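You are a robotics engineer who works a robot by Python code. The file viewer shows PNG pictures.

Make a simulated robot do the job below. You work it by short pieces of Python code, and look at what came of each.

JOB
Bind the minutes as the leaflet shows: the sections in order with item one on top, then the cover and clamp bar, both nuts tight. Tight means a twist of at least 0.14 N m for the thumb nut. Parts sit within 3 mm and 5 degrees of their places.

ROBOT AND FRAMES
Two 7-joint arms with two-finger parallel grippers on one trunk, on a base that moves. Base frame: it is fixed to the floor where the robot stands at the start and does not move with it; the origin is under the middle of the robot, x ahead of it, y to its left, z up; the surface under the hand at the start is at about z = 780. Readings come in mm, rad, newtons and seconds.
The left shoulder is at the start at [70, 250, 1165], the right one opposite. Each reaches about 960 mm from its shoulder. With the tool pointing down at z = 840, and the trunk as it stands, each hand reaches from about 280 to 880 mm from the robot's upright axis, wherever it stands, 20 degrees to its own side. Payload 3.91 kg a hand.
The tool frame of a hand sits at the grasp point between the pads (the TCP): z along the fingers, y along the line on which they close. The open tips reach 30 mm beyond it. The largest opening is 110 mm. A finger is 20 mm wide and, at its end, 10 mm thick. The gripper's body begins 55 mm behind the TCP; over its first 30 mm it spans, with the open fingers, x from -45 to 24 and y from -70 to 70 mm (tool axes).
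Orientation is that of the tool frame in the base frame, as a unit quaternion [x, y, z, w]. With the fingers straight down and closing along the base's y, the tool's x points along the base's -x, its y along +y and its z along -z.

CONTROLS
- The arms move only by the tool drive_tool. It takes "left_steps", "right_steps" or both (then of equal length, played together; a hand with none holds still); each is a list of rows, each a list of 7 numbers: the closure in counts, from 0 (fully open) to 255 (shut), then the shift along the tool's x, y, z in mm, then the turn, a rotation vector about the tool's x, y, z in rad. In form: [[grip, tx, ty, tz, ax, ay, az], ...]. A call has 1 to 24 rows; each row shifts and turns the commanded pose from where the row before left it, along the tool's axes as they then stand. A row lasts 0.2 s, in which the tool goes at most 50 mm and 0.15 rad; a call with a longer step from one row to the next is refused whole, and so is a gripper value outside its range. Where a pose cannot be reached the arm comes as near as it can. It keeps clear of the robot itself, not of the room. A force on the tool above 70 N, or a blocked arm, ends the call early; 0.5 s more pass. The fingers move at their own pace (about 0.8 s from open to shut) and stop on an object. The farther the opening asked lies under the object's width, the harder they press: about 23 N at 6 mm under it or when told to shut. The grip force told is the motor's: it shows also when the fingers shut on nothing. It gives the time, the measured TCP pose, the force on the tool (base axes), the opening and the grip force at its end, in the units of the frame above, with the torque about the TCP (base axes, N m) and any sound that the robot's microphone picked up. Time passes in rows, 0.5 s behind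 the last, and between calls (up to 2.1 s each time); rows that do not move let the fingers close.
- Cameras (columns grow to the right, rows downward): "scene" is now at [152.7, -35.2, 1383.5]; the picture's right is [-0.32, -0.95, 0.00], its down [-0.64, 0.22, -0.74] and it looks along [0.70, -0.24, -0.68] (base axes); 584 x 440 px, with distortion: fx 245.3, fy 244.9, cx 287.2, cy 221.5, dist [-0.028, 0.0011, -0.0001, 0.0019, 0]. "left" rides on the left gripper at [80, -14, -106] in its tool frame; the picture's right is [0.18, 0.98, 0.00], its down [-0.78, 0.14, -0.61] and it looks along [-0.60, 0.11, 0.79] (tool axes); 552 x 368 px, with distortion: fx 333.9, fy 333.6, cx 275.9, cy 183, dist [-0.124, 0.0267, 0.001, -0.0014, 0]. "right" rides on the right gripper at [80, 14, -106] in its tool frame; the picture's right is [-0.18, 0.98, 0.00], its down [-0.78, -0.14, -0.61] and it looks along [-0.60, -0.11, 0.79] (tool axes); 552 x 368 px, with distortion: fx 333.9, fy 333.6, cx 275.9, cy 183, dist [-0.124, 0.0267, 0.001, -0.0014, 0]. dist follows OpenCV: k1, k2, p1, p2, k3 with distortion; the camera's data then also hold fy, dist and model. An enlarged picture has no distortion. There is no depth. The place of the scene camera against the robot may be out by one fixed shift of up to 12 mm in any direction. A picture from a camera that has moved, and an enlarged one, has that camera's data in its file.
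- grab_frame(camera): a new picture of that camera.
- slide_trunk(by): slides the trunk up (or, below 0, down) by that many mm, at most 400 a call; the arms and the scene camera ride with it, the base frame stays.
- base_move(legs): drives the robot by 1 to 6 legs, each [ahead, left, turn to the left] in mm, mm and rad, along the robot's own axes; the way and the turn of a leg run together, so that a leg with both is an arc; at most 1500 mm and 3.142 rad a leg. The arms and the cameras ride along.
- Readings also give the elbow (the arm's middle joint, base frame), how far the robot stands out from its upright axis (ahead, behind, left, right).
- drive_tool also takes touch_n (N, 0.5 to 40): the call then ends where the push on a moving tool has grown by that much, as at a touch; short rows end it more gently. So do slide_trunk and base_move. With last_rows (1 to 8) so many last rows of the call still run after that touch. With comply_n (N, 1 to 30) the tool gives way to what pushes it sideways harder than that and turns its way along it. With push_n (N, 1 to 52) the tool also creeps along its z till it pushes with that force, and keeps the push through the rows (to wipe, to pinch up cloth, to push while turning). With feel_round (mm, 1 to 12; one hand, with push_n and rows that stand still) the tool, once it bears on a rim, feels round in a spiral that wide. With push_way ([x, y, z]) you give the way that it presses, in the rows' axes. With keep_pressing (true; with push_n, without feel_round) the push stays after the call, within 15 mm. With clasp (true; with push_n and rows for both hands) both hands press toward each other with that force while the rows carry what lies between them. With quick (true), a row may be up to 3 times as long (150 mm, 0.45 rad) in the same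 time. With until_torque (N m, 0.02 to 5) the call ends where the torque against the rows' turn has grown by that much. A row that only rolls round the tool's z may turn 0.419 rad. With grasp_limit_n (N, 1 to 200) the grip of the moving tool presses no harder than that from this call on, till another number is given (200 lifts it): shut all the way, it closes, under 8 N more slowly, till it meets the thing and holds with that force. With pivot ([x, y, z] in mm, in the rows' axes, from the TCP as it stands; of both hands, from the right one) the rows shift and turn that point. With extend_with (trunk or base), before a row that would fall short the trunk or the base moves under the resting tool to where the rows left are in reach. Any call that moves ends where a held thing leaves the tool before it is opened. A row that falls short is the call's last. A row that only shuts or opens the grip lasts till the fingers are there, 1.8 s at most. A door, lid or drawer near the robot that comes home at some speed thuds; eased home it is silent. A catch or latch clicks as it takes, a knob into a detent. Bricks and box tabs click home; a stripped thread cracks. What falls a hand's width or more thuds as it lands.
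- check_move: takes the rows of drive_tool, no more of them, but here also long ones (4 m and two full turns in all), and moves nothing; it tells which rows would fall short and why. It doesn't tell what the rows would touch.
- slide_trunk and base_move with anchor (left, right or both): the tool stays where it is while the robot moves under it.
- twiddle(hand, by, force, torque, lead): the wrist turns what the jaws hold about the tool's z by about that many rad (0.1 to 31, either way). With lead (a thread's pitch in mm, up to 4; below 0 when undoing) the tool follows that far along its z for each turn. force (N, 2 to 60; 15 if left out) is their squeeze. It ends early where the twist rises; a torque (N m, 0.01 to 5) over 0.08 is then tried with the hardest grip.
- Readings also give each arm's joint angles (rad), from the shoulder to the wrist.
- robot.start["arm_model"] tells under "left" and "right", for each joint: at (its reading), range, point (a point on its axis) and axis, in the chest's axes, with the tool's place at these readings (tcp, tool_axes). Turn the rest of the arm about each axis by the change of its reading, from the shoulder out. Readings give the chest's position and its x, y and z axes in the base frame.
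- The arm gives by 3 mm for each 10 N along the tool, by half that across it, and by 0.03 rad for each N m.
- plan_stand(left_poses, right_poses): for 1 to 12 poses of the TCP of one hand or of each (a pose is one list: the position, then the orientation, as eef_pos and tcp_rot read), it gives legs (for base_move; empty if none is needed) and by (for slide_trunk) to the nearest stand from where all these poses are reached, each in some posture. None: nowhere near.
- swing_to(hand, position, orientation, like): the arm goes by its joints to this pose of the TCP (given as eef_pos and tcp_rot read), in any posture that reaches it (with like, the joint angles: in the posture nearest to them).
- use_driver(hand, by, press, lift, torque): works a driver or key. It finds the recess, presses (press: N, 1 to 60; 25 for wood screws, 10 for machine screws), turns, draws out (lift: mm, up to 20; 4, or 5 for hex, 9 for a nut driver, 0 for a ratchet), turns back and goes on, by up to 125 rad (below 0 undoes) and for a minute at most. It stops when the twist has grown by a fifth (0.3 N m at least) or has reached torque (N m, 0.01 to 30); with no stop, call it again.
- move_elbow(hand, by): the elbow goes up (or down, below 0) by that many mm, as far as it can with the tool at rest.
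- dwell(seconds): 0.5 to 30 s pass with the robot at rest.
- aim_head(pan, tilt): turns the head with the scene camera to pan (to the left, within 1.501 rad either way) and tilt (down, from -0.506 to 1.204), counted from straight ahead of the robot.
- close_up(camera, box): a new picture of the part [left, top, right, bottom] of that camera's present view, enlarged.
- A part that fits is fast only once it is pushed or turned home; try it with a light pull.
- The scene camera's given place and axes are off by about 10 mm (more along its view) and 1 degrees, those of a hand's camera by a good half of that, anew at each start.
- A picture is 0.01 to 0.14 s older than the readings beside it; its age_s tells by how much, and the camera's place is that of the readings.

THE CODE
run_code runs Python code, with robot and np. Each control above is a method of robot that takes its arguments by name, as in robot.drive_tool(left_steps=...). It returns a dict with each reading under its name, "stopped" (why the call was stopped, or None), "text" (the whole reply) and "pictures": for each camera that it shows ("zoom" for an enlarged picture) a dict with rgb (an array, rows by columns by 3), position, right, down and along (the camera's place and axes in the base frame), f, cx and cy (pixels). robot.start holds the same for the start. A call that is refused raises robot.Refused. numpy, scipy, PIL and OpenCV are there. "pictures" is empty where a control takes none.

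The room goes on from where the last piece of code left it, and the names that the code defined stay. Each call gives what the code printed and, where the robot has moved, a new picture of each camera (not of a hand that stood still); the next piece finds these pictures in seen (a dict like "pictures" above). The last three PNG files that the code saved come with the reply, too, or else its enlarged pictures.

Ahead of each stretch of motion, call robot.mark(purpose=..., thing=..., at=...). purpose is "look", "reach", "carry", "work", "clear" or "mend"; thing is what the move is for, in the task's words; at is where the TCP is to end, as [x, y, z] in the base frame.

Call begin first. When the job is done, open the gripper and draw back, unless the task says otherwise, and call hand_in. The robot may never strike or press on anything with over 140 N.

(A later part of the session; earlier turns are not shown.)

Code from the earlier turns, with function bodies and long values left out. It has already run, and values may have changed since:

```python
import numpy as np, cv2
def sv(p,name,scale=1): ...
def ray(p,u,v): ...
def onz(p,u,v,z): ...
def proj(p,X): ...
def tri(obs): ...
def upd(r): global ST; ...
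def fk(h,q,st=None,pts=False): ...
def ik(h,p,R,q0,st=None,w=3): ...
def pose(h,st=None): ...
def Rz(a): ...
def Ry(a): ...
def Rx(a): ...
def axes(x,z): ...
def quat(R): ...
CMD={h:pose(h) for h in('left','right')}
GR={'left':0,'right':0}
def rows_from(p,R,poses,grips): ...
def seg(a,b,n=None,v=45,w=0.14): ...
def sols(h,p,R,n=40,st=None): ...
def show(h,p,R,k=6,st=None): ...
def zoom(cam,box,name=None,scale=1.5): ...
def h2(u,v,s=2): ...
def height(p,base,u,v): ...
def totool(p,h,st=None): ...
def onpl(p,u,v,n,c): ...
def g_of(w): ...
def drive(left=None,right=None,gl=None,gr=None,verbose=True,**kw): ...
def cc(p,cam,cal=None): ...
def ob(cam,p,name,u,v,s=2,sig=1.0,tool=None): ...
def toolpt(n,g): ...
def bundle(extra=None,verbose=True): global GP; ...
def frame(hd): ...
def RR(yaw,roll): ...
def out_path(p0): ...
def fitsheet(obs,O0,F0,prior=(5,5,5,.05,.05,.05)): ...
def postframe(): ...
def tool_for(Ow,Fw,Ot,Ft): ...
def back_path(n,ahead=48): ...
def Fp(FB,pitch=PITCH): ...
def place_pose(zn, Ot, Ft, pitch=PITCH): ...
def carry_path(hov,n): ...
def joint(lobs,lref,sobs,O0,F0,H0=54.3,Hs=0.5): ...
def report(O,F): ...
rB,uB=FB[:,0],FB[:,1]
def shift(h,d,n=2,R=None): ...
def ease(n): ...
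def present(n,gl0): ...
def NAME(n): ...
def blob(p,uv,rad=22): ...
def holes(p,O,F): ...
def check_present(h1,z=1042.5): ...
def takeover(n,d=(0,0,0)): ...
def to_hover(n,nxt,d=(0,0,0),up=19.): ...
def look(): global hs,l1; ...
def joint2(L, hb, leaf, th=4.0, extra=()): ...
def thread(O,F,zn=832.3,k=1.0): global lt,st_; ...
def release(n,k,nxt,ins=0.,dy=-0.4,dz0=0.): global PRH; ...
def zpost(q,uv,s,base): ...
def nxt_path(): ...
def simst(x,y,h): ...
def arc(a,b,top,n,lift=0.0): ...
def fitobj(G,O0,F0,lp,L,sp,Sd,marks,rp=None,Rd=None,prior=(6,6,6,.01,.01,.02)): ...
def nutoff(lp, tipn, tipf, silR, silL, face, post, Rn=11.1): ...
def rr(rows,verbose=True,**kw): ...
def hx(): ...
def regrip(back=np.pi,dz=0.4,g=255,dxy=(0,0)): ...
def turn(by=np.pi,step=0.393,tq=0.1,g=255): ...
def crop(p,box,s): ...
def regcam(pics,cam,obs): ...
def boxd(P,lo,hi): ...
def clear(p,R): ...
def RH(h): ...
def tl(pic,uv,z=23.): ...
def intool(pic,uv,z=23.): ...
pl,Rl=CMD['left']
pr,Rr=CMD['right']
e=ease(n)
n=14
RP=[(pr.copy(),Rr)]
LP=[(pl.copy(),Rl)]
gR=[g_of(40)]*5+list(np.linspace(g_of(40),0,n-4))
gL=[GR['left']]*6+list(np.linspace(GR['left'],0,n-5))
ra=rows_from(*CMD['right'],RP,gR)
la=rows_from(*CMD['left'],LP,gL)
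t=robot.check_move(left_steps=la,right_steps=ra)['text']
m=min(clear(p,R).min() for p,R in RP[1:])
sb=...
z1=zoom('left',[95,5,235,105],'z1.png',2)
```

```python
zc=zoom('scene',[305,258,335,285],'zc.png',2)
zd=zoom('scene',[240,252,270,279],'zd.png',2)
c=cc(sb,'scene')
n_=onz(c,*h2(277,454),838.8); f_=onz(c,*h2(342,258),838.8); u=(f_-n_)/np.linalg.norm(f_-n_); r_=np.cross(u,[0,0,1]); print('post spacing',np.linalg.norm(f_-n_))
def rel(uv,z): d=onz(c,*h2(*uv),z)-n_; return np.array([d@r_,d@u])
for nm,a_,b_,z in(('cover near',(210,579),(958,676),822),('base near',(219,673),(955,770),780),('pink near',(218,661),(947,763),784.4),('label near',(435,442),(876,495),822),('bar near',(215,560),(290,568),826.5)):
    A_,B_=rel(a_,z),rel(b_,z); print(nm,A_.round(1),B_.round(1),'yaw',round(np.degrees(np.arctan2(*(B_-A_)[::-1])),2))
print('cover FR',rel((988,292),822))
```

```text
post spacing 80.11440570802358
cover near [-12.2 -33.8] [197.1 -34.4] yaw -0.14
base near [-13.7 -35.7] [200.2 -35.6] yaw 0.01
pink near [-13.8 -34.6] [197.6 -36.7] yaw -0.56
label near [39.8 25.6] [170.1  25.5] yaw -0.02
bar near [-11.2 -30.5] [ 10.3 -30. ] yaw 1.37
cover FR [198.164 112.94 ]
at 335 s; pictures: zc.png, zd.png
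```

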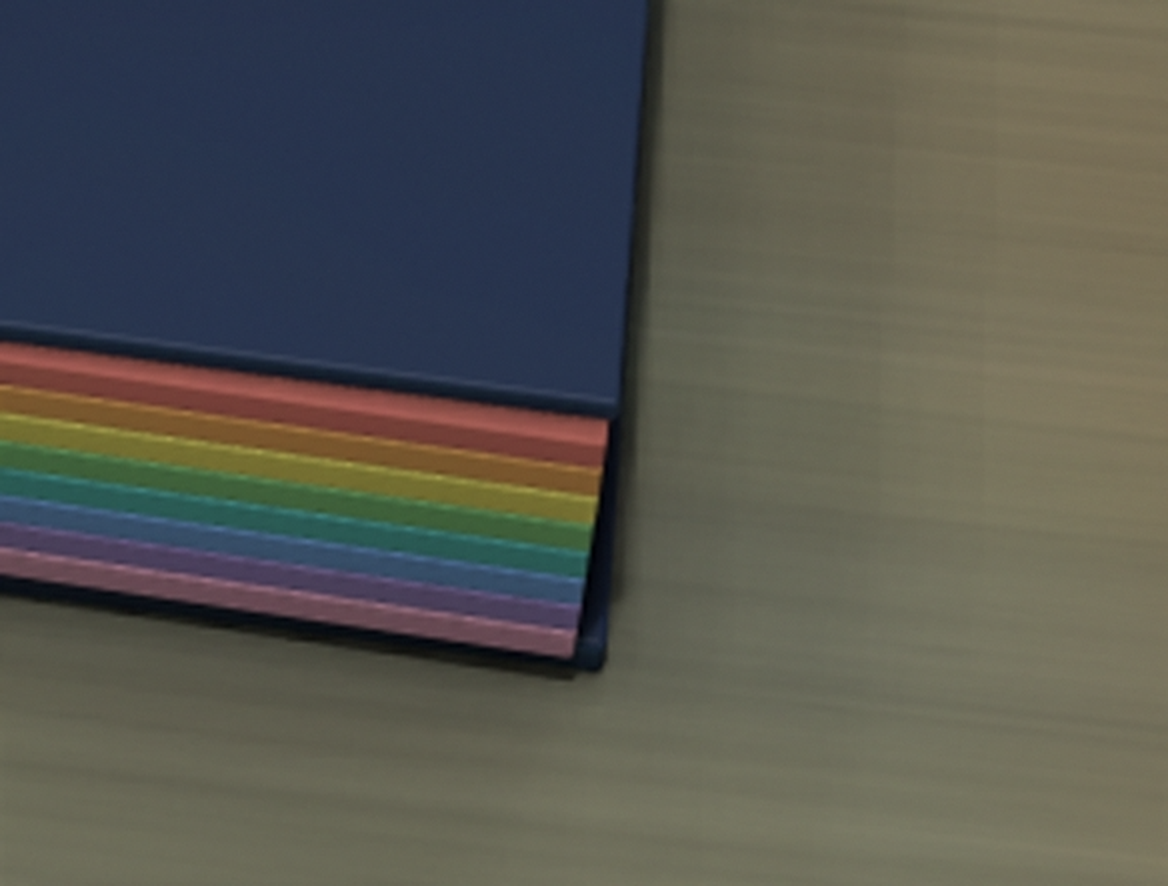

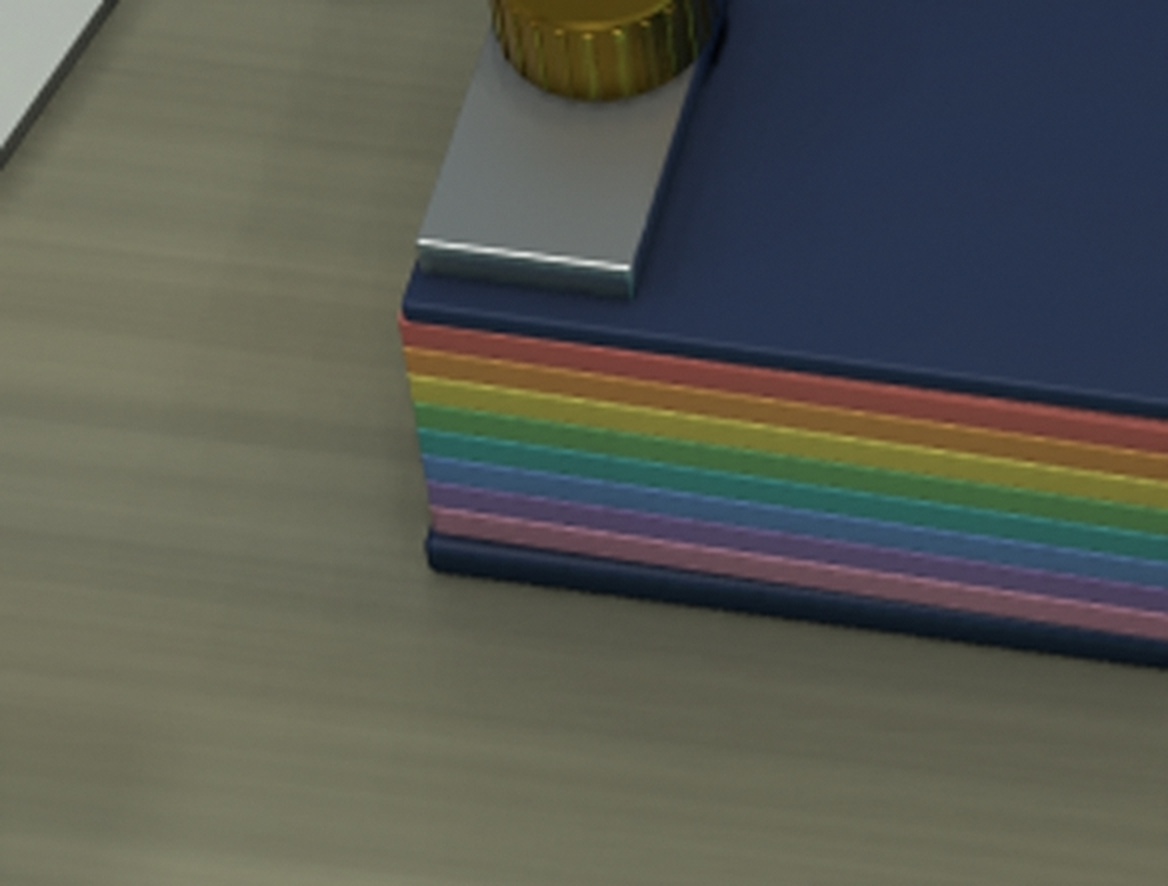

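```python
y1=zoom('right',[345,66,399,102],'y1.png',2)
y2=zoom('right',[248,155,302,197],'y2.png',2)
y3=zoom('left',[108,36,162,72],'y3.png',2)
```

```text
at 335 s; pictures: y1.png, y2.png, y3.png
```

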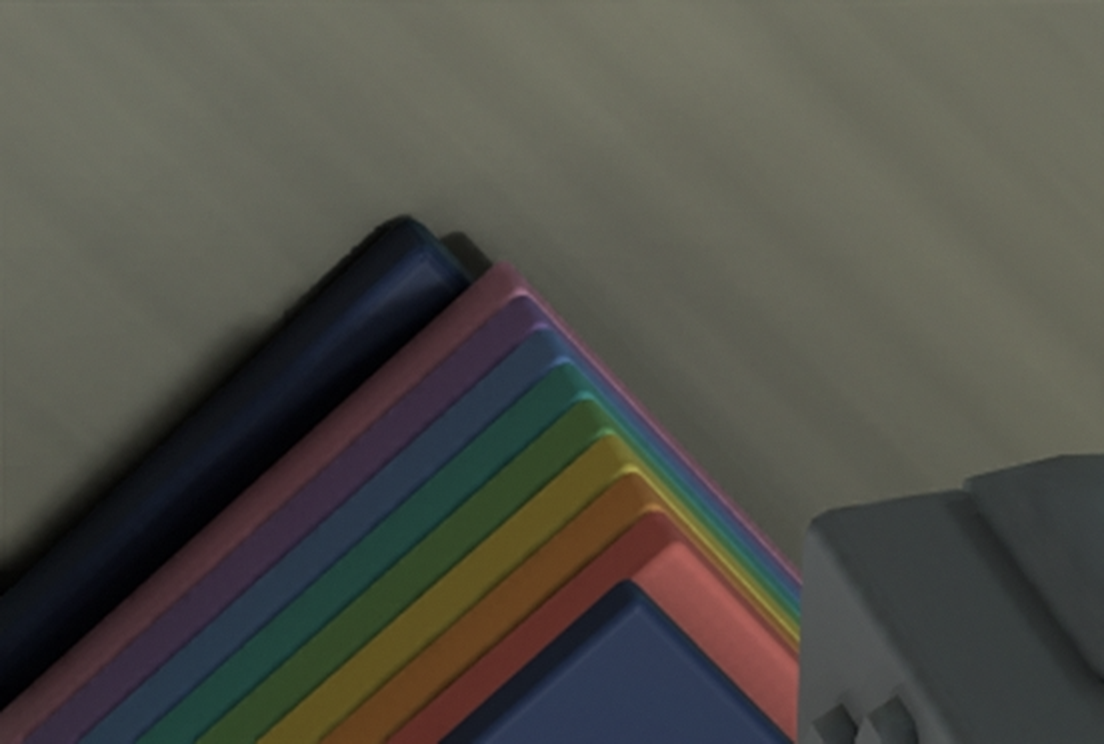

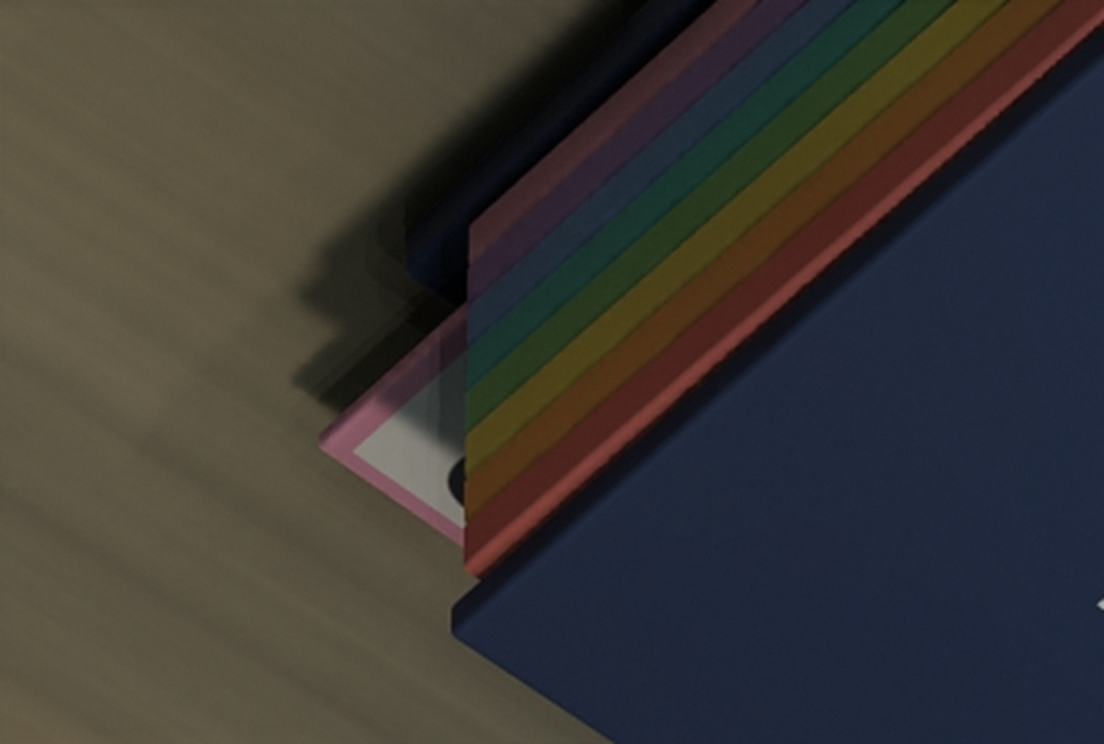

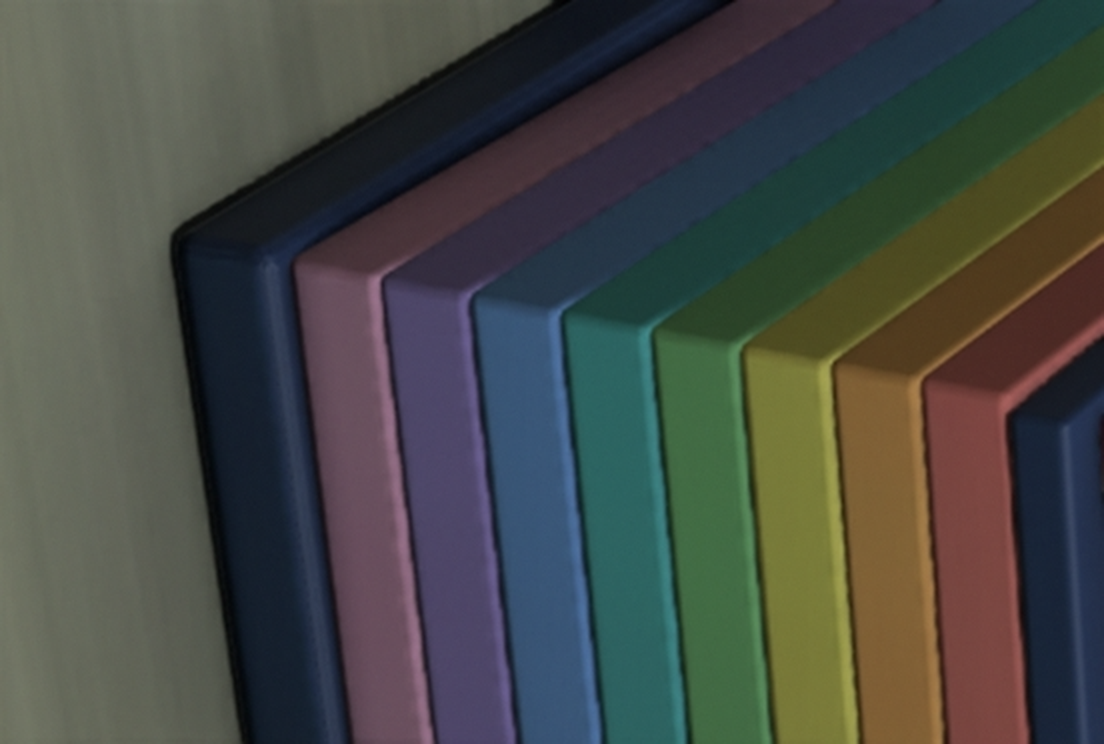

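```python
def pt(p,cam,uv,z): X=onz(cc(p,cam),*h2(*uv),z); return np.array([X@rB,X@uB])
bNR=pt(y1,'right',(420,243),785); pNR=pt(y1,'right',(503,259),785)
bFR=pt(y2,'right',(402,273),785); pFR=pt(y2,'right',(470,226),785)
rNR=pt(y1,'right',(681,541),820); cNR=pt(y1,'right',(631,579),820)
rFR=pt(y2,'right',(464,573),820); cFR=pt(y2,'right',(451,608),820)
print('base len',bFR-bNR,'pink',pFR-pNR,'red',rFR-rNR,'cover',cFR-cNR)
print('pink-base NR',pNR-bNR,'FR',pFR-bFR,'mean',(pNR-bNR+pFR-bFR)/2)
print('red-cover NR',rNR-cNR,'FR',rFR-cFR,'mean',(rNR-cNR+rFR-cFR)/2)
print('red-pink',rNR-pNR,rFR-pFR)
bNL=pt(y3,'left',(272,255),785); pNL=pt(y3,'left',(295,262),785); print('pink-base NL',pNL-bNL)
bFL=pt(z1,'left',(626,101),785); pFL=pt(z1,'left',(627,124),785); print('pink-base FL',pFL-bFL)
```

```text
base len [ -2.749 151.4  ] pink [  0.226 147.801] red [ -0.12  148.616] cover [ -1.591 148.56 ]
pink-base NR [-3.784 -2.296] FR [-0.809 -5.896] mean [-2.297 -4.096]
red-cover NR [-0.22  -2.685] FR [ 1.251 -2.629] mean [ 0.515 -2.657]
red-pink [-0.172 -0.124] [-0.519  0.692]
pink-base NL [0.896 2.194]
pink-base FL [3.955 0.203]
at 335 s; pictures: none, as the robot has not moved
```

Request:
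hand_in()

```text
Handed in.
```

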